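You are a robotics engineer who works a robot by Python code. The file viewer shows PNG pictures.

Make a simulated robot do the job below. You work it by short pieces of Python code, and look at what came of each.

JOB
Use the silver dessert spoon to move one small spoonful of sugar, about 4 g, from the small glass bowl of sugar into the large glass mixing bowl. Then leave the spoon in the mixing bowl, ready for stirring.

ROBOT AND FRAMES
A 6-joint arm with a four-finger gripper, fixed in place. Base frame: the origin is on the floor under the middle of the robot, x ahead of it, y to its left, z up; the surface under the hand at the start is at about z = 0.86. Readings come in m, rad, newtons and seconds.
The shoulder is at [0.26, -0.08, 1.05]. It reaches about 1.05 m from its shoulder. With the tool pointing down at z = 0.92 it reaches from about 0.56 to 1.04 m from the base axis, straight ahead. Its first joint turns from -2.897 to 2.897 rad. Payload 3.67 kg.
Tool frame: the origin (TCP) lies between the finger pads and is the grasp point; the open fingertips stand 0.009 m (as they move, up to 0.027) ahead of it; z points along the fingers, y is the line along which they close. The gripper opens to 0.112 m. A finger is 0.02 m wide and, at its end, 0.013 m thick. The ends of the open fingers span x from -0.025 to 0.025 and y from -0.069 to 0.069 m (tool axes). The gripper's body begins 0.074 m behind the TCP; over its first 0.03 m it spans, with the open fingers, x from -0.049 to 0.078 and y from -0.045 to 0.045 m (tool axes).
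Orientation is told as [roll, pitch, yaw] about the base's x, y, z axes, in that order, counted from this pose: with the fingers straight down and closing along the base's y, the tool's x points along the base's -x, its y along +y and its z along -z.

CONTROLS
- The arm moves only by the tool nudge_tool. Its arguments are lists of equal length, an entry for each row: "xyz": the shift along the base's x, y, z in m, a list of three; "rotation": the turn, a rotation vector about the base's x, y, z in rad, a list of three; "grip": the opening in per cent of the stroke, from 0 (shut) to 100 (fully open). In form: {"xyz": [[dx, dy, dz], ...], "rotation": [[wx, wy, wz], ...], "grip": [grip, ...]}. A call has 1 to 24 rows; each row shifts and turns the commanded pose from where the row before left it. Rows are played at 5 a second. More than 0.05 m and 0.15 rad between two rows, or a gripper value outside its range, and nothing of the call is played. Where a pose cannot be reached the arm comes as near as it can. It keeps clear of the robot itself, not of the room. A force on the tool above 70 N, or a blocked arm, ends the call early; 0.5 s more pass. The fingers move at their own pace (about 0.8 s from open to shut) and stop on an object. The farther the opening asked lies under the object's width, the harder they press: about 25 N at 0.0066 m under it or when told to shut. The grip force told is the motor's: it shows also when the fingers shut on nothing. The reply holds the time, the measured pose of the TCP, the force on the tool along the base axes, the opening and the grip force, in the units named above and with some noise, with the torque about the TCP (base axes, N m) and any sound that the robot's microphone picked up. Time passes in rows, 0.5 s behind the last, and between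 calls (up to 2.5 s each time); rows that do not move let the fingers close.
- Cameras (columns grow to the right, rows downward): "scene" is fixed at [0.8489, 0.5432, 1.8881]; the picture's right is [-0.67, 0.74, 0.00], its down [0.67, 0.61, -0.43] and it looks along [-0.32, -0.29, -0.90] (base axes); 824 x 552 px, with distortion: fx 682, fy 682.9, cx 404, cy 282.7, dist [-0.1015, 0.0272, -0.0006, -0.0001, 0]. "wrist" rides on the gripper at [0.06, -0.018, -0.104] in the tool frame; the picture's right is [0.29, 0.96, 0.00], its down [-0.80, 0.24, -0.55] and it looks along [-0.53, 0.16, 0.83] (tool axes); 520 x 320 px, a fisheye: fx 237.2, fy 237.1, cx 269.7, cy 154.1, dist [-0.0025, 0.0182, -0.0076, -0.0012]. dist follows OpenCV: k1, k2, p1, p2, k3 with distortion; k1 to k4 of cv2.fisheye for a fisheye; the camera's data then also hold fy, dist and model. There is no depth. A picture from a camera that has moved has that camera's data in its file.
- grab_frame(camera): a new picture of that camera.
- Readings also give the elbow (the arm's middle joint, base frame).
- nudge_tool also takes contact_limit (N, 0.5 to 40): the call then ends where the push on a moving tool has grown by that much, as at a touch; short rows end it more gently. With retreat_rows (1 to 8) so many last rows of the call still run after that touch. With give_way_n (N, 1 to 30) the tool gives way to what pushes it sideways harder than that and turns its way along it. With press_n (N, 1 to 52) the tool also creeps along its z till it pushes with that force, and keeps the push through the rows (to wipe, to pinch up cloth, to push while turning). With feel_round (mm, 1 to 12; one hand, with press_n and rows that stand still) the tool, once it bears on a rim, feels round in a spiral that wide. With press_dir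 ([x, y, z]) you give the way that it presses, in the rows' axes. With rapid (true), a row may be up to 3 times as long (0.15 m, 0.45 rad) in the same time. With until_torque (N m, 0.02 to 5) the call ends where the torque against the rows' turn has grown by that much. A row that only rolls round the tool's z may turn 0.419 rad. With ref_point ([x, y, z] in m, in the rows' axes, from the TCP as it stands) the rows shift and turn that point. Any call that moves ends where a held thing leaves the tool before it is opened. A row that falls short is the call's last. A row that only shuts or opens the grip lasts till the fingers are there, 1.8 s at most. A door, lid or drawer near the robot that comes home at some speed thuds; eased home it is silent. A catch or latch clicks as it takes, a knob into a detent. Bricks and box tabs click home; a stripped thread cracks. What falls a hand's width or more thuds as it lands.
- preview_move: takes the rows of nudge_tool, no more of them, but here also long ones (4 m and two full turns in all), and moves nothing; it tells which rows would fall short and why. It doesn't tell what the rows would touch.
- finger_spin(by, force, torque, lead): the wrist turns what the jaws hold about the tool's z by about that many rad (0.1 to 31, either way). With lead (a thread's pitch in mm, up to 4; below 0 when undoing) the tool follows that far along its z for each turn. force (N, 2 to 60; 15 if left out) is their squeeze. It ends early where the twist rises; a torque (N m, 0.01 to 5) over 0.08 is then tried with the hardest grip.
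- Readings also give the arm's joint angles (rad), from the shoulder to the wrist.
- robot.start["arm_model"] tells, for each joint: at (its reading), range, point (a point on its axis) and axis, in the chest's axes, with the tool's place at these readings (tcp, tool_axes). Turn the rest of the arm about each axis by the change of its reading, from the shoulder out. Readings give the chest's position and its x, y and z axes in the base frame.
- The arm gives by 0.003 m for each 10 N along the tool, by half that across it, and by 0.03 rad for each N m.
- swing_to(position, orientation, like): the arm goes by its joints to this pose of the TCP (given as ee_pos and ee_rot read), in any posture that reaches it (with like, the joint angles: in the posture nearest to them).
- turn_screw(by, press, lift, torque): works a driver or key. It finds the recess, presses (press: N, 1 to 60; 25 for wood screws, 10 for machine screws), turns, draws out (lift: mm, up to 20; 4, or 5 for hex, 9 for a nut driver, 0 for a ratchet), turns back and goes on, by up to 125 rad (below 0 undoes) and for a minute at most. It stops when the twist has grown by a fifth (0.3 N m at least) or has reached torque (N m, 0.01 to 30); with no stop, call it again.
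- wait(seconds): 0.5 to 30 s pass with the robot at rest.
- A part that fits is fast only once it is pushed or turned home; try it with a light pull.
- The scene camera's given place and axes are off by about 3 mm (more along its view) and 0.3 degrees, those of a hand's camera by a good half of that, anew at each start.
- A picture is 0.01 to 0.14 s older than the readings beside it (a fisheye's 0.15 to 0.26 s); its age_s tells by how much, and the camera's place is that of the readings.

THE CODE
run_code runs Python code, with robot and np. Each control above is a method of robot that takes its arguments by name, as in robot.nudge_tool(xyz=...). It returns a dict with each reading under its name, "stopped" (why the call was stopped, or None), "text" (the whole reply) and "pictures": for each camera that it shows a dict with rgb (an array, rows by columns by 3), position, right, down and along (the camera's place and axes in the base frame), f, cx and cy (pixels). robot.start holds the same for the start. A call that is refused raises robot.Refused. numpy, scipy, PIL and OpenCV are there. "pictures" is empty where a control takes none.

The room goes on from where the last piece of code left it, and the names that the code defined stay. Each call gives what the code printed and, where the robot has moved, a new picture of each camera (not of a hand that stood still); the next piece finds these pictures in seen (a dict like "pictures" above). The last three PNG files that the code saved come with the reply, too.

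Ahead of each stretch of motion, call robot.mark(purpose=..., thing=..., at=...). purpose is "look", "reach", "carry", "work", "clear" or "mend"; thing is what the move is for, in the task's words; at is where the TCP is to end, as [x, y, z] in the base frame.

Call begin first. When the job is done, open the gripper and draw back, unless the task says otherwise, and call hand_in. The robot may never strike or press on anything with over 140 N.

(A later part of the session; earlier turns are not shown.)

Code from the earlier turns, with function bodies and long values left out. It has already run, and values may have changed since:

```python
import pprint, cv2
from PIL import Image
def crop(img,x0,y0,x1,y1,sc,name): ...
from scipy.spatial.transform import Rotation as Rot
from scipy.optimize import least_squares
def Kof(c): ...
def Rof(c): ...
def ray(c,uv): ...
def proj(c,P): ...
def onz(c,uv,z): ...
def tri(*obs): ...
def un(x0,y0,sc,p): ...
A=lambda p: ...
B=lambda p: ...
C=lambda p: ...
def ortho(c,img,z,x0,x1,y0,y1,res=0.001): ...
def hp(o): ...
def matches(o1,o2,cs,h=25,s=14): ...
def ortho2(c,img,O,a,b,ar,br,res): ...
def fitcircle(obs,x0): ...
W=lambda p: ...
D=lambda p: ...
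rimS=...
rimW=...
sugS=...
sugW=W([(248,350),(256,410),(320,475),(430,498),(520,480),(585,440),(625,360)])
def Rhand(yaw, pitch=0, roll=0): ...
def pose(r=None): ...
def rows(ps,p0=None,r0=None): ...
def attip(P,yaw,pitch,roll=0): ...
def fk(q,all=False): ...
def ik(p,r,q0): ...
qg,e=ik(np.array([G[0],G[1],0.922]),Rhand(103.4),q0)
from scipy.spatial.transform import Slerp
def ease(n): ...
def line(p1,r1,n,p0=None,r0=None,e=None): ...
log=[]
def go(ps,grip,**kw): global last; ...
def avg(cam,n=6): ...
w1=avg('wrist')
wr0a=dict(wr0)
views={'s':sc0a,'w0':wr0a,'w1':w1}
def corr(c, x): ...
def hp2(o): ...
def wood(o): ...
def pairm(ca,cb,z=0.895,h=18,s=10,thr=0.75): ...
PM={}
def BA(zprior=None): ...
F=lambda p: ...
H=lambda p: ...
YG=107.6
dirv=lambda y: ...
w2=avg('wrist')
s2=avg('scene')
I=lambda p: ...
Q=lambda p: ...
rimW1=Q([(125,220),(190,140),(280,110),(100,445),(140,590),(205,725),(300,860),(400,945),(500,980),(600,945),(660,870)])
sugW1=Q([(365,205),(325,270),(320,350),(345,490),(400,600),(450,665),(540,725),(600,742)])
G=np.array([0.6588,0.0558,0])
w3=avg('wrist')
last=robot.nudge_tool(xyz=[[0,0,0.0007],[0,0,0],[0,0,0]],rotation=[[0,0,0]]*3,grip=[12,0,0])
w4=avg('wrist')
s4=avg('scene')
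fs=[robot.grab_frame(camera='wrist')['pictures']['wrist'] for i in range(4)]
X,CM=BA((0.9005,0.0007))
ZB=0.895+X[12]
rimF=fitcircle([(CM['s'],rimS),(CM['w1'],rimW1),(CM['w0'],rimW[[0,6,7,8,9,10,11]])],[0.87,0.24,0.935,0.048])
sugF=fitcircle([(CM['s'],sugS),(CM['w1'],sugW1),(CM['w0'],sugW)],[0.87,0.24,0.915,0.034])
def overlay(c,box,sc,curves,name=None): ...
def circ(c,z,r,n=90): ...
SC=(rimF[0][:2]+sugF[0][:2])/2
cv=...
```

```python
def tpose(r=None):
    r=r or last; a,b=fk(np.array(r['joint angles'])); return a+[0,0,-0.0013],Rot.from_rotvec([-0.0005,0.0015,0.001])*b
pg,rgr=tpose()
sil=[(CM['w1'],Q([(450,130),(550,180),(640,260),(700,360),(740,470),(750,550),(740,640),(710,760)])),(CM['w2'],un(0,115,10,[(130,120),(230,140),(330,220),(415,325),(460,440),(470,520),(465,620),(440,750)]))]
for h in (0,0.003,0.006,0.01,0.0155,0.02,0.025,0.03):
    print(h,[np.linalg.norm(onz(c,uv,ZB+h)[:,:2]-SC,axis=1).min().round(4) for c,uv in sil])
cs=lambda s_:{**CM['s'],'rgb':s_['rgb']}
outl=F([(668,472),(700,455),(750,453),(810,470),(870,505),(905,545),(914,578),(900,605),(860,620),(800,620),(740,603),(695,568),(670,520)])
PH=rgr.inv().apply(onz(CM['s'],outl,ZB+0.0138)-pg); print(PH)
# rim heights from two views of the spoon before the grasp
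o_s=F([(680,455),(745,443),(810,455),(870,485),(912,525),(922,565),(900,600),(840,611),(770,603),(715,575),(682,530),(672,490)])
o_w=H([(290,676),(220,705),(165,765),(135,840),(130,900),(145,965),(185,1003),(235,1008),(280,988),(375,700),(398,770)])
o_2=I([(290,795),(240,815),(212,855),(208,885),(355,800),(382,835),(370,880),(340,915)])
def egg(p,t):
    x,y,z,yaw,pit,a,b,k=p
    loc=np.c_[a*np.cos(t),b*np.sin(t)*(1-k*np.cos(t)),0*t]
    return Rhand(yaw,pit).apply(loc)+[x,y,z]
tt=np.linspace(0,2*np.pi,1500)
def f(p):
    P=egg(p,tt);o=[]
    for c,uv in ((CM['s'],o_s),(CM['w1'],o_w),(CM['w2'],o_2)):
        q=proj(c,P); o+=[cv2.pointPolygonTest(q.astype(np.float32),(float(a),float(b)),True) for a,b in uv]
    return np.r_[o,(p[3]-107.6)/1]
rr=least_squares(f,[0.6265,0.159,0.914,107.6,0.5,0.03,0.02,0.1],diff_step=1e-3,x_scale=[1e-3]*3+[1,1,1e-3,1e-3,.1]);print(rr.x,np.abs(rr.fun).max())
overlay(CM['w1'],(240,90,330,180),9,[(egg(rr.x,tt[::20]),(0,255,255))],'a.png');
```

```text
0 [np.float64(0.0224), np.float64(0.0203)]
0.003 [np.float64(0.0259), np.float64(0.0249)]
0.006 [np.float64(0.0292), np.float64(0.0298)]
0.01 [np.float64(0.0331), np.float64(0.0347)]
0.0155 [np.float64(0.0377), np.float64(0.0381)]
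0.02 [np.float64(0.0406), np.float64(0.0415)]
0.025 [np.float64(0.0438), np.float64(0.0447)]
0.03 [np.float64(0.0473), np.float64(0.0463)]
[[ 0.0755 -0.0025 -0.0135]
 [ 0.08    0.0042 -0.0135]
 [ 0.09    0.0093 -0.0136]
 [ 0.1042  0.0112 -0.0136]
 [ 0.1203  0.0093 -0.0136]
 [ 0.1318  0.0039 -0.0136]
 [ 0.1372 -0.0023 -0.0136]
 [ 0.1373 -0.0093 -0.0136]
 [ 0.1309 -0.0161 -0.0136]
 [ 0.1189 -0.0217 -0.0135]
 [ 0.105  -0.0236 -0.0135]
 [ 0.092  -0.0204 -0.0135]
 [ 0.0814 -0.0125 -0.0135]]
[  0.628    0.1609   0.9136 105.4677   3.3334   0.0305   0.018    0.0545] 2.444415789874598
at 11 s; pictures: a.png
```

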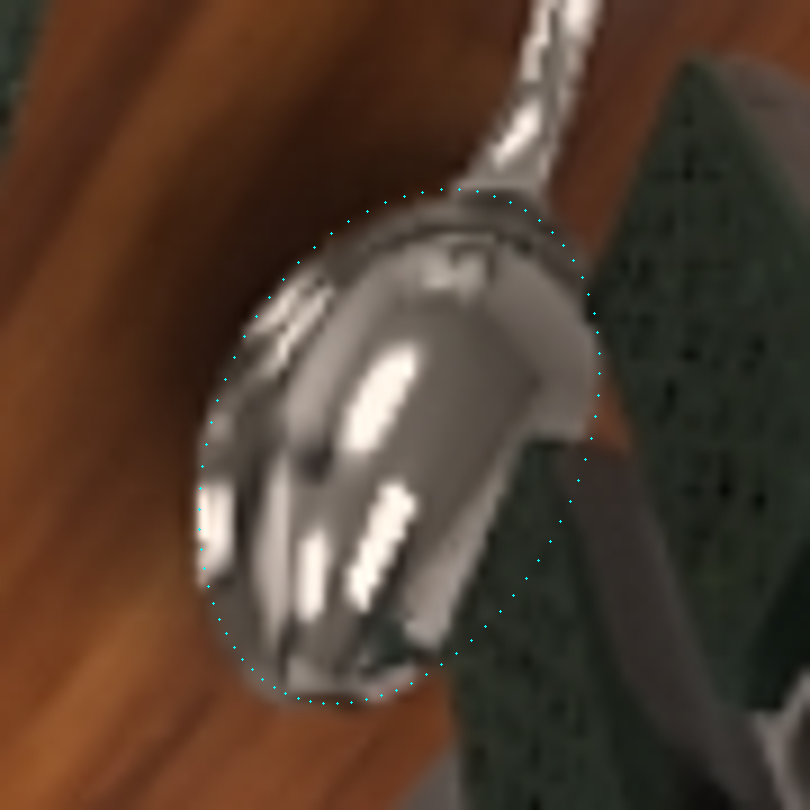

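```python
ims=[overlay(CM['s'],(322,314,374,362),12,[]),overlay(cs(s2),(288,281,340,329),12,[]),overlay(cs(s4),(288,281,340,329),12,[])]
Image.fromarray(np.hstack(ims)).save('a.png')
cw=lambda w:corr(w,X[6:12])
ims=[overlay(CM['w2'],(205,180,265,240),10,[]),overlay(CM['w3'],(205,180,265,240),10,[]),overlay(cw(w4),(205,180,265,240),10,[])]
Image.fromarray(np.hstack(ims)).save('b.png')
overlay(CM['w0'],(288,78,332,112),20,[],'c.png');
```

```text
at 11 s; pictures: a.png, b.png, c.png
```

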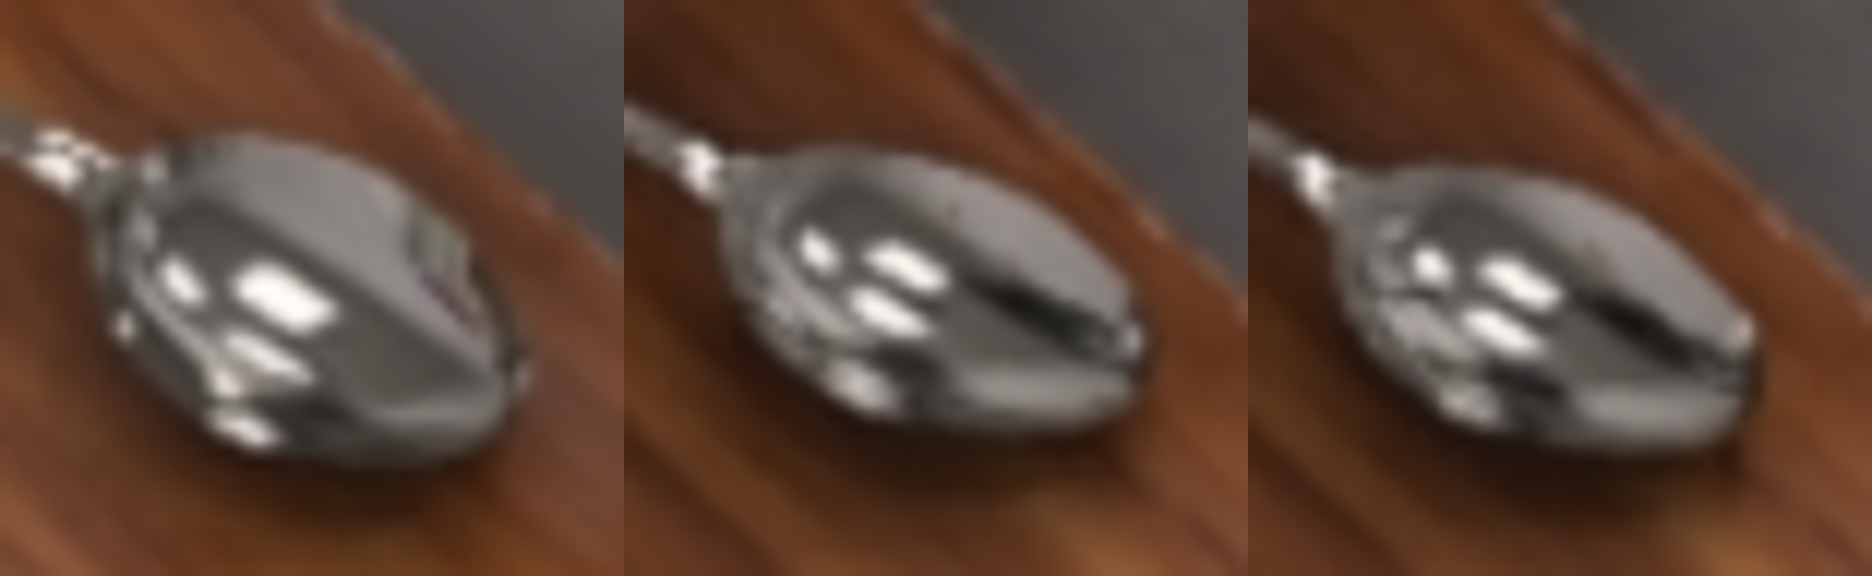

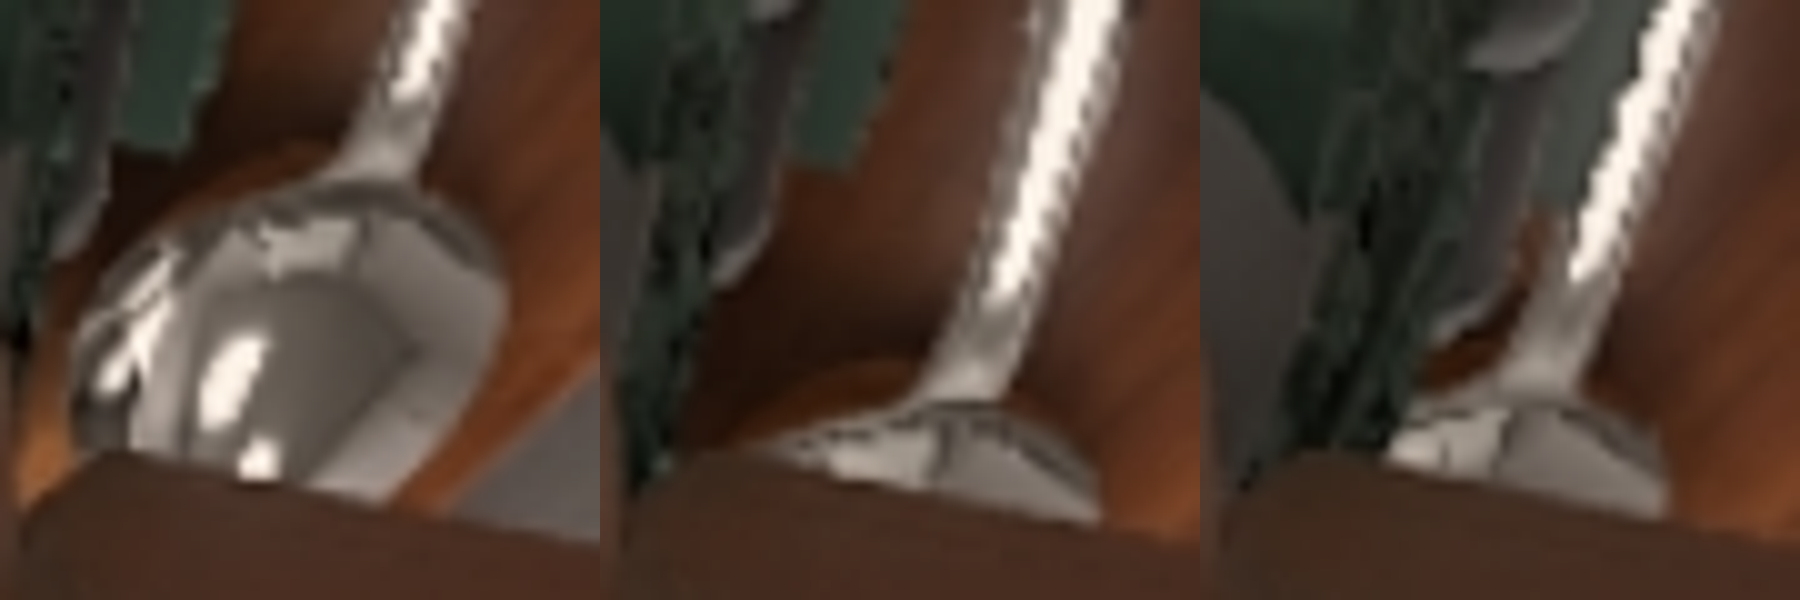

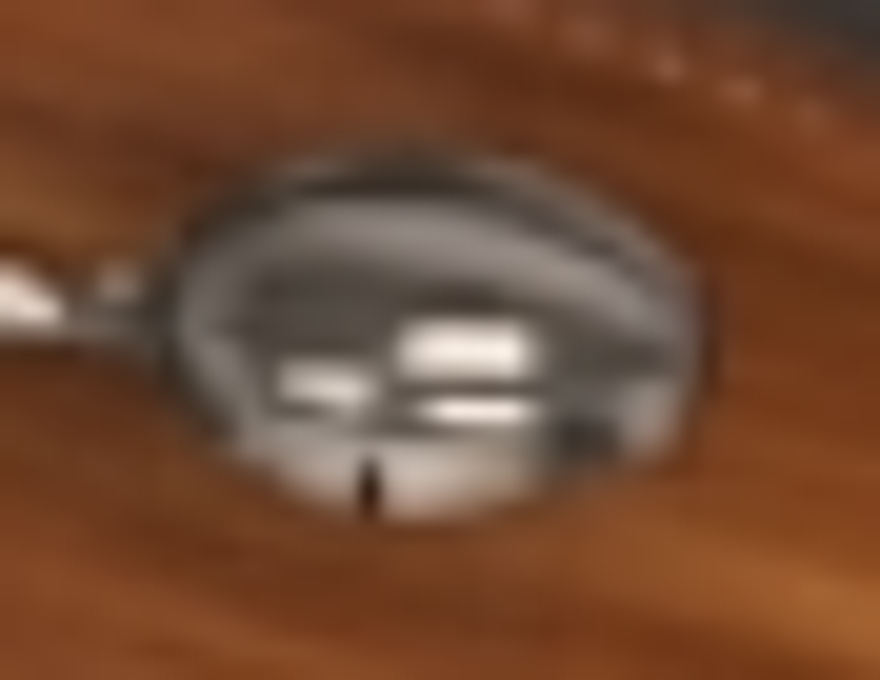

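```python
S0=un(322,314,12,[(160,150),(240,130),(320,145),(400,188),(470,250),(515,325),(530,380),(490,440),(410,468),(310,465),(230,435),(160,375),(110,310),(90,235)])
W0=un(288,78,20,[(180,235),(280,168),(400,142),(540,165),(650,235),(705,320),(705,400),(660,460),(550,500),(420,520),(300,495),(200,425),(160,365)])
S2=un(288,281,12,np.array([(780,160),(850,145),(930,155),(1010,182),(1080,230),(1130,290),(1152,350),(1130,402),(1060,430),(970,434),(880,418),(800,365),(745,300),(720,235)])-[624,0])
S4=un(288,281,12,np.array([(1390,175),(1460,164),(1540,175),(1620,205),(1690,255),(1745,315),(1763,375),(1735,428),(1660,452),(1570,450),(1480,428),(1400,370),(1355,305),(1335,245)])-[1248,0])
W1=un(240,90,9,[(430,205),(340,243),(270,305),(220,380),(198,470),(196,570),(220,650),(270,700),(340,707),(420,675),(560,225),(598,330),(593,420)])
W2=un(205,180,10,[(280,190),(190,228),(110,288),(72,360),(78,440),(445,203),(490,245),(508,310),(490,380),(450,440),(400,490)])
W3=un(205,180,10,np.array([(745,450),(820,422),(880,406),(1030,420),(1080,465),(1102,515)])-[600,0])
W4=un(205,180,10,np.array([(1425,405),(1480,390),(1605,408),(1650,450),(1672,505)])-[1200,0])
def egg2(sh,p,t):
    a,b,k,k2=sh
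    loc=np.c_[a*np.cos(t),b*np.sin(t)*(1-k*np.cos(t)+k2*np.cos(t)**2),0*t]
    return Rhand(*p[3:6]).apply(loc)+p[:3]
tt=np.linspace(0,2*np.pi,400,endpoint=False)
def sd(q,uv):
    a=q;b=np.roll(q,-1,0);d=b-a;o=[]
    for w in uv:
        t=np.clip(((w-a)*d).sum(1)/(d*d).sum(1),0,1);e=w-(a+t[:,None]*d);n=np.linalg.norm(e,axis=1);i=n.argmin();o.append(n[i]*np.sign(d[i,0]*e[i,1]-d[i,1]*e[i,0]))
    return np.array(o)
obsS=[[(CM['s'],S0),(CM['w0'],W0)],[(CM['s'],S2),(CM['w1'],W1),(CM['w2'],W2),(CM['w3'],W3)],[(CM['s'],S4),(cw(w4),W4)]]
def f(x):
    o=[]
    for i,ob in enumerate(obsS):
        P=egg2(x[:4],x[4+6*i:10+6*i],tt)
        for c,uv in ob:o.append(sd(proj(c,P),uv))
    return np.r_[np.concatenate(o),(x[7]-103.4)/2,(x[13]-107.6)/2,(x[20]-x[14])/2]
x0=np.r_[0.03,0.02,0.05,0, 0.633,0.237,0.913,103.4,0,0, 0.628,0.16,0.9136,107.6,2,15, 0.632,0.16,0.9136,106,2,15]
rr=least_squares(f,x0,x_scale=[1e-3,1e-3,.1,.1]+([1e-3]*3+[1]*3)*3);print(rr.x[:4],rr.x[4:].reshape(3,6),np.abs(rr.fun).max(),rr.fun.std())
print(np.sqrt(np.diag(np.linalg.inv(rr.jac.T@rr.jac)))[4:].reshape(3,6)*0.5)
SH=rr.x[:4]; P3=rr.x[16:22]
print('in hand',rgr.inv().apply(P3[:3]-pg),(rgr.inv()*Rhand(*P3[3:])).as_euler('xyz',degrees=True))
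overlay(CM['w1'],(240,90,330,180),9,[(egg2(SH,rr.x[10:16],tt[::5]),(0,255,255))],'a.png');
```

```text
[ 0.0302  0.0199  0.0785 -0.0361] [[  0.633    0.2392   0.9145 102.2188   1.9008  -4.6526]
 [  0.6276   0.1611   0.9137 106.3431   1.9266 -16.0025]
 [  0.6307   0.1615   0.9137 102.9826   1.9032 -17.059 ]] 1.3924122877623892 0.35805440388086285
[[0.0002 0.0003 0.0007 0.8023 2.1071 2.532 ]
 [0.0002 0.0003 0.0003 0.6839 0.605  0.9487]
 [0.0003 0.0003 0.0005 1.3464 1.0786 1.4132]]
in hand [ 0.1082 -0.0048 -0.014 ] [-17.1853   1.9575  -4.5714]
at 11 s; pictures: a.png
```

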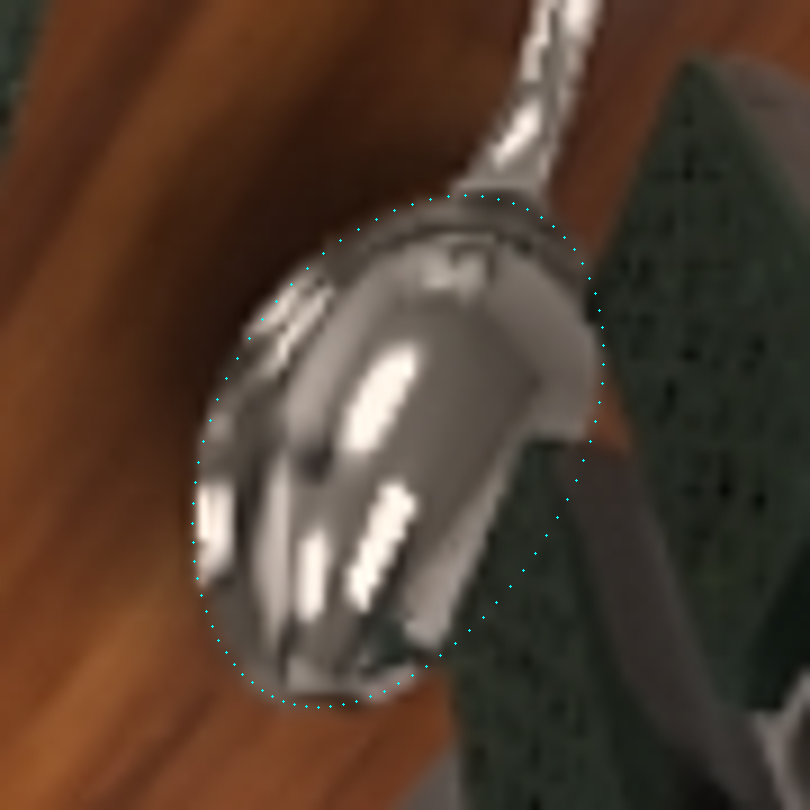

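```python
spP=np.array([0.1082,-0.0048,-0.014]); spR=Rot.from_euler('xyz',[-17,2,-3],degrees=True)
TIP=np.array([0.0302,0,0])
def hand_for(P,yaw,pitch,roll=0,ref=TIP):
    rs=Rhand(yaw,pitch,roll); c=np.array(P)-rs.apply(ref); rh=rs*spR.inv(); return (c-rh.apply(spP),rh)
def spoon_of(p,r): return p+r.apply(spP), r*spR
t_=np.linspace(0,2*np.pi,48,endpoint=False)
SP=np.vstack([egg2(SH,np.zeros(6),t_)*rho+[-0.002*(1-rho),0,-0.0128*(1-rho**2)**0.75-0.0005] for rho in (1,.97,.92,.85,.75,.6,.4,.2)]+[np.c_[np.linspace(-0.03,-0.1,40),np.zeros(40),np.interp(np.linspace(0.03,0.1,40),[.03,.042,.06,.08,.1],[-.002,.0005,-.003,-.007,-.012])]])
prof=np.array([(0,0.004),(0.02,0.004),(0.0235,0.006),(0.0275,0.0088),(0.0315,0.0123),(0.0345,0.016),(0.038,0.0215),(0.041,0.027),(0.043,0.032),(0.045,0.0415),(0.05,0.0415),(0.05,0.0),(0.2,0),(0.2,-0.02),(-0.02,-0.02),(-0.02,0.004)])
from scipy import ndimage
msk=np.zeros((2500,2200),np.uint8); cv2.fillPoly(msk,[np.round(np.c_[prof[:,0]+0.02,prof[:,1]+0.02]*1e4).astype(np.int32)],1)
SDF=(ndimage.distance_transform_edt(1-msk)-ndimage.distance_transform_edt(msk))*1e-4
def clr(s,h,pit):
    P=Rhand(0,pit).apply(SP-TIP)+[s,0,h]
    return ndimage.map_coordinates(SDF,[(P[:,2]+0.02)*1e4,(np.hypot(P[:,0],P[:,1])+0.02)*1e4],order=1,mode='nearest').min()
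ss=np.arange(-0.016,0.036,0.004); print('s   ',(ss*1e3).round())
for pit in (60,55,50,45,40,35,30,25,20,15,10):
    print(pit,[next((round(h*1e3,1) for h in np.arange(0.004,0.05,0.0005) if clr(s,h,pit)>0.001),None).__float__() for s in ss])
def boxpts(lo,hi,n=7):
    return np.array(np.meshgrid(*[np.linspace(a,b,n) for a,b in zip(lo,hi)])).reshape(3,-1).T
HB=np.vstack([boxpts((-0.078,-0.045,0.074),(0.049,0.045,0.104)),boxpts((-0.1,-0.05,0.104),(0.075,0.05,0.17)),boxpts((-0.025,-0.02,-0.027),(0.025,0.02,0.02),4),boxpts((-0.028,-0.04,0.02),(0.028,0.04,0.074),4),boxpts((-0.06,-0.06,0.17),(0.06,0.06,0.29))])
def obst(p,r):
    P=r.apply(HB)+p
    dc=np.hypot(np.maximum(np.hypot(P[:,0]-0.965,P[:,1]-0.097)-0.038,0),np.maximum(P[:,2]-1.055,0)).min()
    db=np.linalg.norm(np.maximum(np.maximum([0.952,0.135,0.9]-P,P-[1.02,0.24,1.025]),0),axis=1).min()
    return round(dc,3),round(db,3)
def bowlpose(s,h,pit,yaw): return hand_for(np.r_[SC,ZB+h]+s*dirv(yaw),yaw,pit)
for yaw in (70,80,90,100):
    for s,h,pit in ((-0.01,0.02,52),(0,0.006,48),(0.015,0.006,38),(0.028,0.013,22),(0.03,0.06,0)):
        hp_=bowlpose(s,h,pit,yaw); q,e=ik(*hp_,qg); print(yaw,pit,q.round(2),round(e,4),obst(*hp_))
overlay(cs(s4),(150,130,350,335),5,[(rgr.apply(HB[:686])+pg,(0,255,255)),(w4['position'],(255,0,0))],'a.png');
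```

```text
s    [-16. -12.  -8.  -4.   0.   4.   8.  12.  16.  20.  24.  28.  32.]
60 [19.5, 9.5, 5.5, 5.5, 5.5, 5.5, 5.5, 5.5, 5.5, 5.5, 7.5, 10.5, 14.5]
55 [25.0, 19.0, 7.5, 5.5, 5.5, 5.5, 5.5, 5.5, 5.5, 5.5, 8.0, 10.5, 14.5]
50 [29.0, 24.0, 17.5, 6.0, 6.0, 6.0, 6.0, 6.0, 6.0, 6.0, 8.0, 11.0, 14.5]
45 [32.5, 28.5, 23.5, 16.5, 6.0, 6.0, 6.0, 6.0, 6.0, 6.0, 8.0, 11.0, 14.5]
40 [35.5, 32.5, 29.0, 24.0, 17.0, 6.5, 6.5, 6.5, 6.5, 6.5, 8.0, 11.0, 14.5]
35 [38.5, 35.5, 33.0, 29.0, 23.5, 17.0, 7.0, 7.0, 7.0, 7.0, 8.0, 11.0, 15.0]
30 [41.0, 39.0, 36.5, 33.0, 28.5, 23.5, 16.5, 10.5, 7.5, 7.5, 8.0, 11.0, 15.0]
25 [43.5, 41.5, 40.0, 37.0, 35.0, 30.5, 24.0, 18.0, 14.5, 12.0, 11.0, 11.0, 15.0]
20 [46.0, 44.5, 43.0, 41.0, 39.0, 35.5, 31.5, 25.0, 22.0, 19.0, 17.0, 16.5, 16.0]
15 [48.5, 47.5, 46.0, 44.0, 43.0, 39.5, 36.5, 31.5, 28.0, 26.0, 24.0, 23.5, 23.0]
Traceback (most recent call last):
  File "code18", line 17, in <module>
    print(pit,[next((round(h*1e3,1) for h in np.arange(0.004,0.05,0.0005) if clr(s,h,pit)>0.001),None).__float__() for s in ss])
               ^^^^^^^^^^^^^^^^^^^^^^^^^^^^^^^^^^^^^^^^^^^^^^^^^^^^^^^^^^^^^^^^^^^^^^^^^^^^^^^^^^^^^^^^^^^^^^^^^
AttributeError: 'NoneType' object has no attribute '__float__'. Did you mean: '__format__'?
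at 11 s; pictures: none, as the robot has not moved
```

```python
def boxpts(lo,hi,n=7):
    return np.array(np.meshgrid(*[np.linspace(a,b,n) for a,b in zip(lo,hi)])).reshape(3,-1).T
HB=np.vstack([boxpts((-0.078,-0.045,0.074),(0.049,0.045,0.104)),boxpts((-0.1,-0.05,0.104),(0.075,0.05,0.17)),boxpts((-0.025,-0.02,-0.027),(0.025,0.02,0.02),4),boxpts((-0.028,-0.04,0.02),(0.028,0.04,0.074),4),boxpts((-0.06,-0.06,0.17),(0.06,0.06,0.29))])
def obst(p,r):
    P=r.apply(HB)+p
    dc=np.hypot(np.maximum(np.hypot(P[:,0]-0.965,P[:,1]-0.097)-0.038,0),np.maximum(P[:,2]-1.055,0)).min()
    db=np.linalg.norm(np.maximum(np.maximum([0.952,0.135,0.9]-P,P-[1.02,0.24,1.025]),0),axis=1).min()
    return round(float(dc),3),round(float(db),3)
def bowlpose(s,h,pit,yaw): return hand_for(np.r_[SC,ZB+h]+s*dirv(yaw),yaw,pit)
for yaw in (60,70,80,90,100):
    for s,h,pit in ((-0.005,0.02,50),(0,0.006,46),(0.008,0.006,40),(0.027,0.012,24),(0.03,0.035,12),(0.03,0.07,0)):
        hp_=bowlpose(s,h,pit,yaw); q,e=ik(*hp_,qg); print(yaw,pit,q.round(2),round(e,4),obst(*hp_))
overlay(cs(s4),(150,130,350,335),5,[(rgr.apply(HB[:686])+pg,(0,255,255)),(w4['position'],(255,0,0))],'a.png');
```

```text
60 50 [-0.55  1.23  0.    0.38 -0.12  2.4  -0.46] 0.0 (0.058, 0.008)
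60 46 [-0.54  1.13  0.    0.6  -0.08  2.21 -0.45] 0.0 (0.051, 0.003)
60 40 [-0.53  1.05  0.    0.76 -0.04  2.05 -0.46] 0.0 (0.045, 0.005)
60 24 [-0.49  0.88  0.    1.06  0.06  1.68 -0.55] 0.0 (0.035, 0.012)
60 12 [-0.44  0.76  0.    1.25  0.15  1.44 -0.66] 0.0 (0.035, 0.03)
60 0 [-0.39  0.66  0.    1.39  0.27  1.26 -0.8 ] 0.0 (0.04, 0.055)
70 50 [-0.57  1.24  0.    0.4  -0.28  2.34 -0.67] 0.0 (0.051, 0.008)
70 46 [-0.56  1.15  0.    0.6  -0.22  2.18 -0.63] 0.0 (0.043, 0.001)
70 40 [-0.54  1.06  0.    0.74 -0.16  2.03 -0.64] 0.0 (0.037, 0.002)
70 24 [-0.5   0.91  0.    1.01 -0.02  1.7  -0.71] 0.0 (0.024, 0.008)
70 12 [-0.44  0.8   0.    1.18  0.09  1.49 -0.82] 0.0 (0.02, 0.024)
70 0 [-0.39  0.71  0.    1.29  0.23  1.34 -0.96] 0.0 (0.024, 0.045)
80 50 [-0.59  1.2   0.    0.49 -0.41  2.24 -0.83] 0.0 (0.038, 0.017)
80 46 [-0.58  1.14  0.    0.64 -0.34  2.11 -0.8 ] 0.0 (0.036, 0.012)
80 40 [-0.56  1.07  0.    0.75 -0.27  1.99 -0.8 ] 0.0 (0.03, 0.008)
80 24 [-0.51  0.94  0.    0.97 -0.09  1.7  -0.86] 0.0 (0.01, 0.006)
80 12 [-0.45  0.85  0.    1.1   0.04  1.53 -0.97] 0.0 (0.007, 0.021)
80 0 [-0.38  0.77  0.    1.19  0.19  1.42 -1.11] 0.0 (0.007, 0.032)
90 50 [-0.61  1.16  0.    0.6  -0.5   2.11 -0.97] 0.0 (0.027, 0.02)
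90 46 [-0.6   1.12  0.    0.7  -0.44  2.02 -0.94] 0.0 (0.024, 0.014)
90 40 [-0.58  1.07  0.    0.77 -0.36  1.92 -0.95] 0.0 (0.021, 0.014)
90 24 [-0.52  0.96  0.    0.93 -0.17  1.7  -1.02] 0.0 (0.0, 0.01)
90 12 [-0.45  0.89  0.    1.02 -0.02  1.57 -1.13] 0.0 (0.0, 0.016)
90 0 [-0.39  0.84  0.    1.07  0.14  1.49 -1.26] 0.0 (0.0, 0.02)
100 50 [-0.63  1.11  0.    0.72 -0.59  1.98 -1.07] 0.0 (0.024, 0.019)
100 46 [-0.62  1.09  0.    0.77 -0.53  1.91 -1.06] 0.0 (0.02, 0.016)
100 40 [-0.6   1.05  0.    0.82 -0.45  1.84 -1.08] 0.0 (0.016, 0.013)
100 24 [-0.53  0.98  0.    0.9  -0.24  1.67 -1.17] 0.0 (0.0, 0.006)
100 12 [-0.46  0.94  0.    0.94 -0.07  1.6  -1.29] 0.0 (0.0, 0.004)
100 0 [-0.4   0.91  0.    0.95  0.1   1.57 -1.41] 0.0 (0.0, 0.006)
at 11 s; pictures: a.png
```

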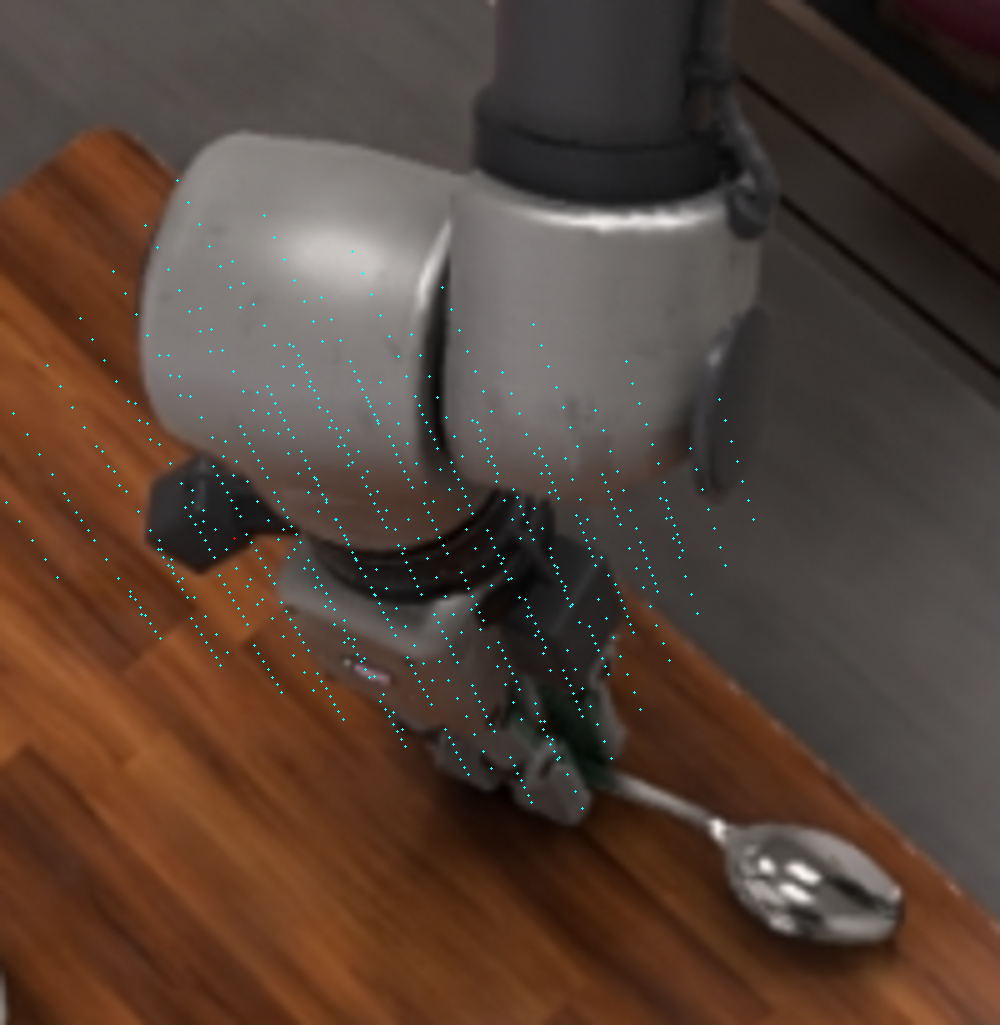

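```python
def Rsp(psi,th,ga): return Rot.from_euler('ZYZ',[psi,th,ga],degrees=True)
RIM=egg2(SH,np.zeros(6),np.linspace(0,2*np.pi,360,endpoint=False))
def lip(ga): return RIM[Rsp(0,30,ga).apply(RIM)[:,2].argmin()]
def clrP(P): return ndimage.map_coordinates(SDF,[(P[:,2]+0.02)*1e4,(np.hypot(P[:,0],P[:,1])+0.02)*1e4],order=1,mode='nearest').min()
def clr2(s,t,h,th,ga): return clrP(Rsp(0,th,ga).apply(SP-lip(ga))+[s,t,h])
def hand2(P,rs,ref):
    c=np.array(P)-rs.apply(ref); rh=rs*spR.inv(); return (c-rh.apply(spP),rh)
def bp2(s,t,h,th,psi,ga): return hand2(np.r_[SC,ZB+h]+s*dirv(psi)+t*dirv(psi+90),Rsp(psi,th,ga),lip(ga))
ga=-20; print(lip(ga), Rsp(0,0,ga).apply(lip(ga)))
ss=np.arange(-0.012,0.036,0.004); print('s   ',(ss*1e3).round())
for t in (0,-0.003,-0.006):
  print('t',t)
  for th in (55,50,45,40,35,30,25,20,15):
    print(th,[next((float(round(h*1e3,1)) for h in np.arange(0.004,0.06,0.0005) if clr2(s,t,h,th,ga)>0.001),99) for s in ss])
for psi in (75,85,95):
    for s,h,th in ((-0.008,0.02,54),(-0.002,0.006,50),(0.008,0.006,40),(0.027,0.012,25),(0.03,0.035,12),(0.03,0.07,0)):
        hp_=bp2(s,-0.003,h,th,psi,ga); q,e=ik(*hp_,qg); print(psi,th,q.round(2),round(e,4),obst(*hp_))
```

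```text
[0.0295 0.0037 0.    ] [ 0.029  -0.0066  0.    ]
s    [-12.  -8.  -4.   0.   4.   8.  12.  16.  20.  24.  28.  32.]
t 0
55 [21.0, 13.0, 5.5, 5.5, 5.5, 5.5, 5.5, 5.5, 5.5, 8.0, 10.5, 14.5]
50 [26.0, 20.5, 12.0, 6.0, 6.0, 6.0, 6.0, 6.0, 6.0, 8.0, 11.0, 14.5]
45 [30.0, 25.5, 19.5, 11.0, 6.0, 6.0, 6.0, 6.0, 6.0, 8.0, 11.0, 14.5]
40 [33.5, 30.0, 25.5, 19.5, 10.0, 6.5, 6.5, 6.5, 6.5, 8.0, 11.0, 14.5]
35 [36.5, 34.0, 30.0, 26.0, 20.0, 10.5, 7.0, 7.0, 7.0, 8.0, 11.0, 15.0]
30 [39.5, 37.5, 34.0, 30.5, 26.0, 19.5, 13.5, 10.5, 8.0, 8.0, 11.0, 15.0]
25 [42.5, 40.5, 38.0, 35.0, 31.5, 26.5, 19.5, 17.0, 15.0, 13.0, 12.0, 15.0]
20 [45.0, 43.5, 41.5, 39.5, 36.5, 32.5, 27.0, 23.0, 21.5, 19.0, 18.5, 18.0]
15 [47.5, 46.5, 44.5, 43.0, 40.5, 37.5, 32.5, 29.0, 27.5, 25.5, 24.5, 24.0]
t -0.003
55 [19.5, 9.5, 5.5, 5.5, 5.5, 5.5, 5.5, 5.5, 5.5, 8.0, 11.0, 15.0]
50 [25.0, 19.0, 7.5, 6.0, 6.0, 6.0, 6.0, 6.0, 6.0, 8.0, 11.0, 15.0]
45 [29.0, 24.5, 18.0, 6.0, 6.0, 6.0, 6.0, 6.0, 6.0, 8.0, 11.0, 15.0]
40 [33.0, 29.5, 24.5, 17.5, 6.5, 6.5, 6.5, 6.5, 6.5, 8.0, 11.0, 15.0]
35 [36.0, 33.5, 29.5, 24.5, 17.5, 9.0, 7.0, 7.0, 7.0, 8.0, 11.0, 15.0]
30 [39.0, 37.0, 33.5, 29.5, 24.5, 16.0, 12.5, 9.5, 8.0, 8.5, 11.5, 15.0]
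25 [42.0, 40.0, 37.5, 33.5, 29.5, 25.0, 19.0, 16.0, 14.0, 12.5, 11.5, 15.0]
20 [45.0, 43.5, 41.0, 38.0, 35.5, 30.5, 25.0, 22.5, 20.5, 18.5, 18.0, 17.5]
15 [47.5, 46.5, 44.5, 42.0, 40.0, 36.5, 31.5, 28.5, 26.5, 25.0, 24.5, 24.0]
t -0.006
55 [18.0, 6.0, 5.5, 5.5, 5.5, 5.5, 5.5, 5.5, 6.0, 8.5, 11.5, 15.5]
50 [24.5, 17.5, 6.0, 6.0, 6.0, 6.0, 6.0, 6.0, 6.0, 8.5, 11.5, 15.5]
45 [29.0, 23.5, 16.5, 6.0, 6.0, 6.0, 6.0, 6.0, 6.5, 8.5, 11.5, 15.5]
40 [32.5, 29.0, 23.0, 16.0, 6.5, 6.5, 6.5, 6.5, 6.5, 8.5, 11.5, 15.5]
35 [36.0, 33.0, 29.0, 23.5, 15.0, 8.5, 7.0, 7.0, 7.0, 9.0, 11.5, 15.5]
30 [39.0, 36.5, 33.0, 29.0, 23.5, 14.5, 12.0, 9.0, 8.0, 9.0, 12.0, 16.0]
25 [42.0, 40.0, 37.0, 33.0, 29.0, 23.0, 18.5, 16.0, 13.0, 12.5, 12.0, 16.0]
20 [44.5, 43.0, 40.5, 37.5, 35.0, 30.0, 24.0, 22.0, 19.5, 18.5, 18.0, 17.5]
15 [47.5, 46.5, 44.0, 41.0, 39.5, 35.5, 30.0, 28.0, 26.0, 24.5, 24.5, 24.0]
75 54 [-0.63  1.03  0.    0.81 -0.27  2.1  -0.28] 0.0 (0.09, 0.034)
75 50 [-0.62  1.    0.    0.89 -0.23  2.   -0.28] 0.0 (0.087, 0.026)
75 40 [-0.59  0.9   0.    1.05 -0.14  1.8  -0.31] 0.0 (0.079, 0.03)
75 25 [-0.54  0.79  0.    1.22 -0.01  1.53 -0.41] 0.0 (0.065, 0.033)
75 12 [-0.47  0.7   0.    1.36  0.13  1.33 -0.55] 0.0 (0.054, 0.044)
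75 0 [-0.41  0.63  0.    1.44  0.29  1.21 -0.72] 0.0 (0.049, 0.061)
85 54 [-0.65  0.99  0.    0.9  -0.38  2.   -0.42] 0.0 (0.08, 0.037)
85 50 [-0.64  0.97  0.    0.96 -0.34  1.91 -0.42] 0.0 (0.078, 0.029)
85 40 [-0.6   0.89  0.    1.08 -0.24  1.74 -0.46] 0.0 (0.069, 0.029)
85 25 [-0.54  0.81  0.    1.21 -0.08  1.52 -0.57] 0.0 (0.053, 0.03)
85 12 [-0.47  0.73  0.    1.3   0.08  1.37 -0.71] 0.0 (0.041, 0.038)
85 0 [-0.39  0.68  0.    1.36  0.25  1.29 -0.88] 0.0 (0.035, 0.053)
95 54 [-0.66  0.95  0.    1.   -0.48  1.88 -0.55] 0.0 (0.067, 0.044)
95 50 [-0.65  0.93  0.    1.04 -0.43  1.81 -0.55] 0.0 (0.063, 0.036)
95 40 [-0.61  0.88  0.    1.12 -0.32  1.68 -0.6 ] 0.0 (0.057, 0.03)
95 25 [-0.54  0.82  0.    1.19 -0.14  1.51 -0.72] 0.0 (0.041, 0.028)
95 12 [-0.46  0.77  0.    1.24  0.03  1.4  -0.88] 0.0 (0.024, 0.033)
95 0 [-0.39  0.74  0.    1.26  0.21  1.37 -1.03] 0.0 (0.017, 0.042)
at 11 s; pictures: none, as the robot has not moved
```

```python
pose=lambda r=None: tpose(r)
PSI,GA,TT=87,-20,-0.004
def bez(P,t):
    P=[np.array(p,float) for p in P]
    while len(P)>1: P=[a+(b-a)*t for a,b in zip(P[:-1],P[1:])]
    return P[0]
p0,r0=pose(); p1,r1=bp2(-0.03,TT,0.075,10,PSI,GA)
sl=Slerp([0,1],Rot.concatenate([r0,r1]))
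ps=[(bez([p0,p0+[0,0,0.085],p1+[-0.06,-0.02,0.003],p1],t),sl(np.clip((t-0.08)/0.92,0,1))) for t in ease(18)]
for p,r in ps[::2]:
    c,rs=spoon_of(p,r); print(p,(rs.apply(SP)+c)[:,2].min().round(4),obst(p,r))
x,r=rows(ps); print(robot.preview_move(xyz=x,rotation=r,grip=[0]*len(x))['text'])
robot.mark(purpose='carry',thing='silver dessert spoon to the small glass bowl of sugar',at=[float(a) for a in bp2(-0.009,TT,0.026,52,PSI,GA)[0]])
go(ps,0); print(pose()[0]-p1,(pose()[1]*r1.inv()).as_rotvec())
w5=avg('wrist'); s5=avg('scene'); l5=last
def rimnow(r=None):
    c,rs=spoon_of(*pose(r)); return rs.apply(RIM[::5])+c
def spoonview(s_,r=None,draw=True,name=None,hw=32,sc=12):
    P=rimnow(r); m=proj(CM['s'],P.mean(0)).round().astype(int)
    return overlay(cs(s_),(m[0]-hw,m[1]-hw,m[0]+hw,m[1]+hw),sc,[(P,(0,255,255))] if draw else [],name),(m-hw)
print(spoonview(s5,name='a.png')[1])
Image.fromarray(np.hstack([overlay(w,(205,30,325,240),5,[]) for w in (w4,w5)])).save('b.png')
```

```text
[0.6588 0.0569 0.9299] 0.9025 (0.211, 0.253)
[0.6604 0.057  0.9451] 0.9177 (0.213, 0.252)
[0.6689 0.0577 0.967 ] 0.939 (0.207, 0.244)
[0.6886 0.0594 0.9871] 0.9578 (0.186, 0.221)
[0.7187 0.0627 1.0007] 0.9693 (0.152, 0.185)
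[0.7536 0.0677 1.0071] 0.9732 (0.111, 0.142)
[0.7859 0.0736 1.0087] 0.972 (0.074, 0.106)
[0.8097 0.0793 1.0083] 0.9692 (0.046, 0.081)
[0.8221 0.083  1.0078] 0.9672 (0.031, 0.069)
every row is in reach
clock: 14.7
ee_pos: [0.8259, 0.0832, 1.0072]
ee_rot: [0.235, 0.118, 1.209]
force: [0.0, 0.2, 0.0]
wrist_torque: [0.0, 0.04, 0.0]
grip_width: 0.0114
grasp_force: 24.9
joint angles: [-0.372, 0.646, 0.0, 1.36, 0.072, 1.389, -0.846]
elbow: [0.5282, 0.024, 1.3651]
joints allow a turn about the tool's z of: [3.84, -2.094]
chest position: [0.2613, 0.0003, 1.0485]
chest axes: [[1.0, 0.0, -0.0018], [0.0, 1.0, -0.0002], [0.0018, 0.0002, 1.0]]
[ 0.0002 -0.0001 -0.0005] [-0.003  -0.0045  0.004 ]
[165 380]
at 15 s; pictures: scene, wrist, a.png, b.png
```

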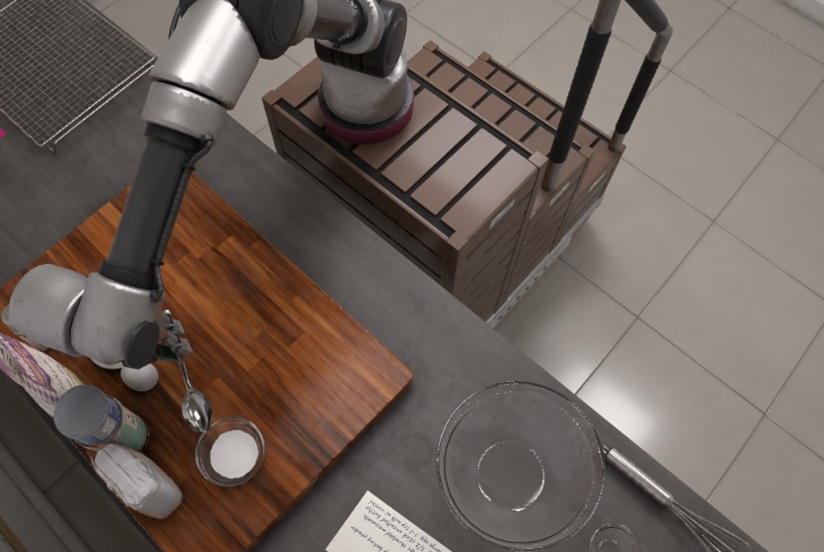

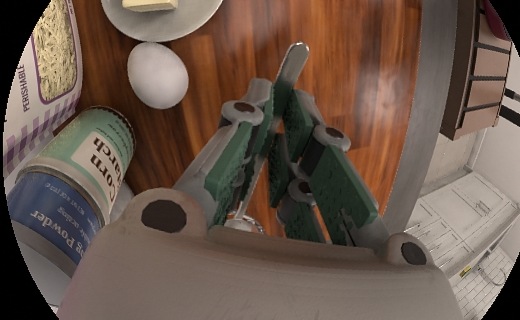

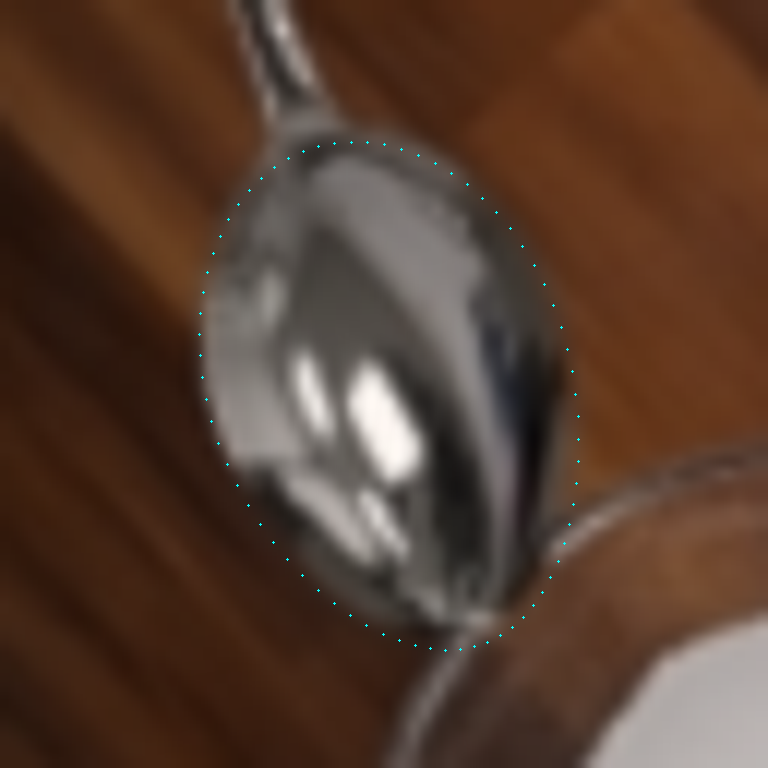

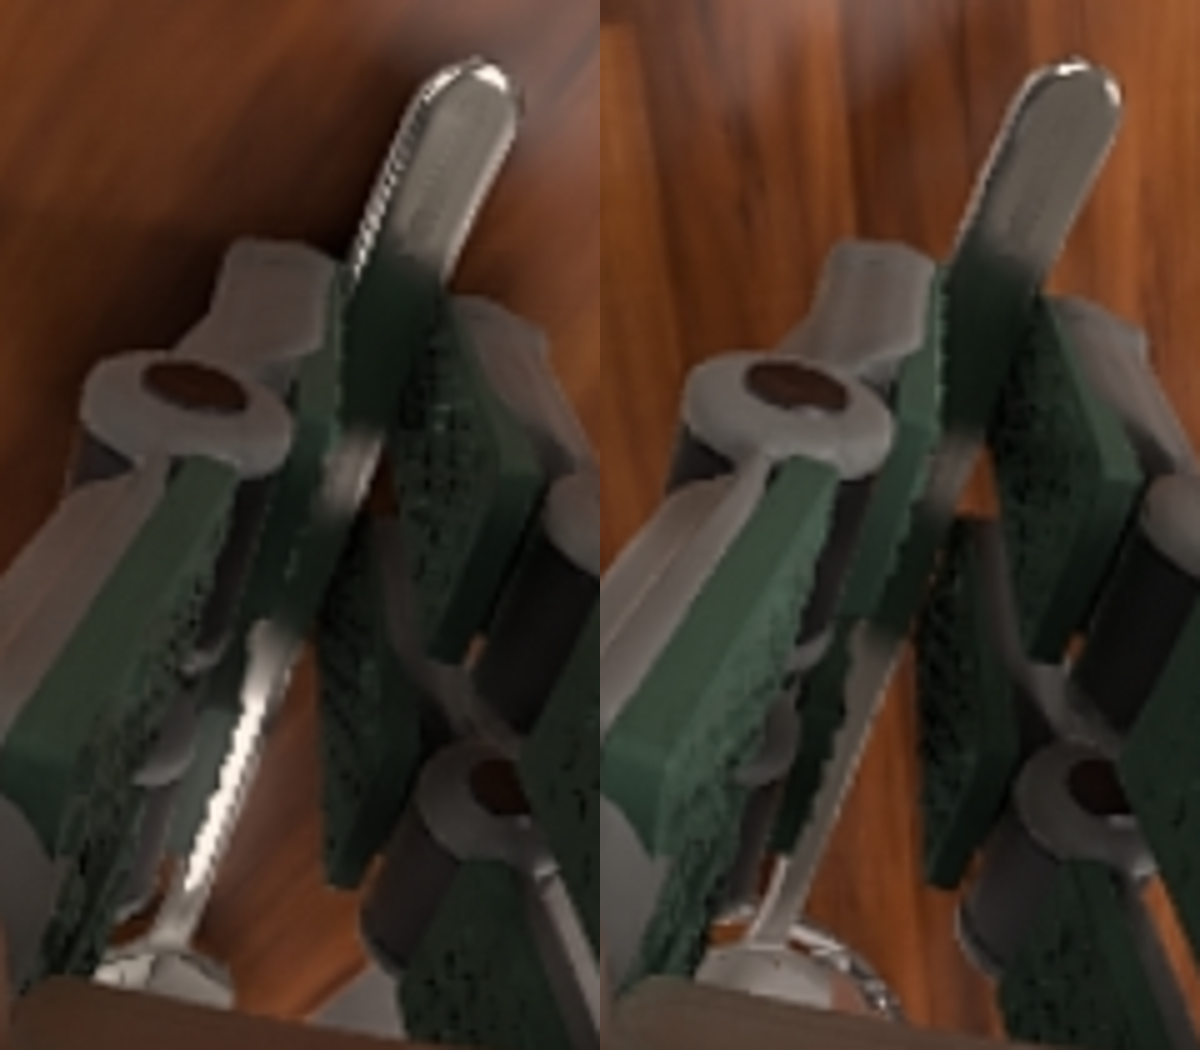

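```python
from scipy.interpolate import PchipInterpolator
def through(keys,ts,tk=None):
    keys=np.array(keys,float); tk=np.linspace(0,1,len(keys)) if tk is None else tk
    return PchipInterpolator(tk,keys)(ts)
K=through([(-0.03,0.075,10),(-0.018,0.062,29),(-0.010,0.043,44),(-0.006,0.023,52)],ease(13))
print([round(clr2(s,TT,h,th,GA)*1e3,1) for s,h,th in K])
ps=[bp2(s,TT,h,th,PSI,GA) for s,h,th in K]; print([obst(*p) for p in ps])
x,r=rows(ps); pv=robot.preview_move(xyz=x,rotation=r,grip=[0]*len(x))['text']; print(pv)
if 'every row' in pv:
    go(ps,0); print(pose()[0]-ps[-1][0],(pose()[1]*ps[-1][1].inv()).as_rotvec(),pose()[0])
    w6=avg('wrist'); s6=avg('scene'); l6=last
    cv=[(circ(SC,0.9409,0.0492),(0,255,255)),(circ(SC,0.9158,0.0345),(255,0,0)),(rimnow(),(0,255,0))]
    overlay(cw(w6),(170,130,350,260),6,cv,'a.png'); overlay(cs(s6),(120,370,330,540),5,cv,'b.png')
```

```text
[np.float64(25.0), np.float64(24.5), np.float64(23.5), np.float64(21.9), np.float64(20.0), np.float64(17.7), np.float64(15.1), np.float64(12.3), np.float64(10.2), np.float64(8.6), np.float64(7.4), np.float64(6.7), np.float64(6.4)]
[(0.03, 0.067), (0.033, 0.067), (0.038, 0.068), (0.045, 0.07), (0.052, 0.07), (0.057, 0.068), (0.063, 0.062), (0.066, 0.056), (0.07, 0.05), (0.072, 0.045), (0.074, 0.042), (0.075, 0.04), (0.075, 0.039)]
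every row is in reach
clock: 18.2
ee_pos: [0.8288, 0.1618, 1.0333]
ee_rot: [-0.054, 0.81, 1.065]
force: [-0.7, -0.1, -1.1]
wrist_torque: [-0.01, 0.02, 0.02]
grip_width: 0.0114
grasp_force: 24.8
joint angles: [-0.642, 0.965, 0.0, 0.934, -0.386, 1.96, -0.459]
elbow: [0.5576, 0.1436, 1.2557]
joints allow a turn about the tool's z of: [3.316, -2.443]
chest position: [0.2605, -0.0006, 1.049]
chest axes: [[1.0, 0.0, -0.0018], [0.0, 1.0, -0.0007], [0.0018, 0.0007, 1.0]]
[-0.0001 -0.0014  0.0011] [-0.0052  0.004  -0.001 ] [0.8277 0.1608 1.0347]
at 18 s; pictures: scene, wrist, a.png, b.png
```

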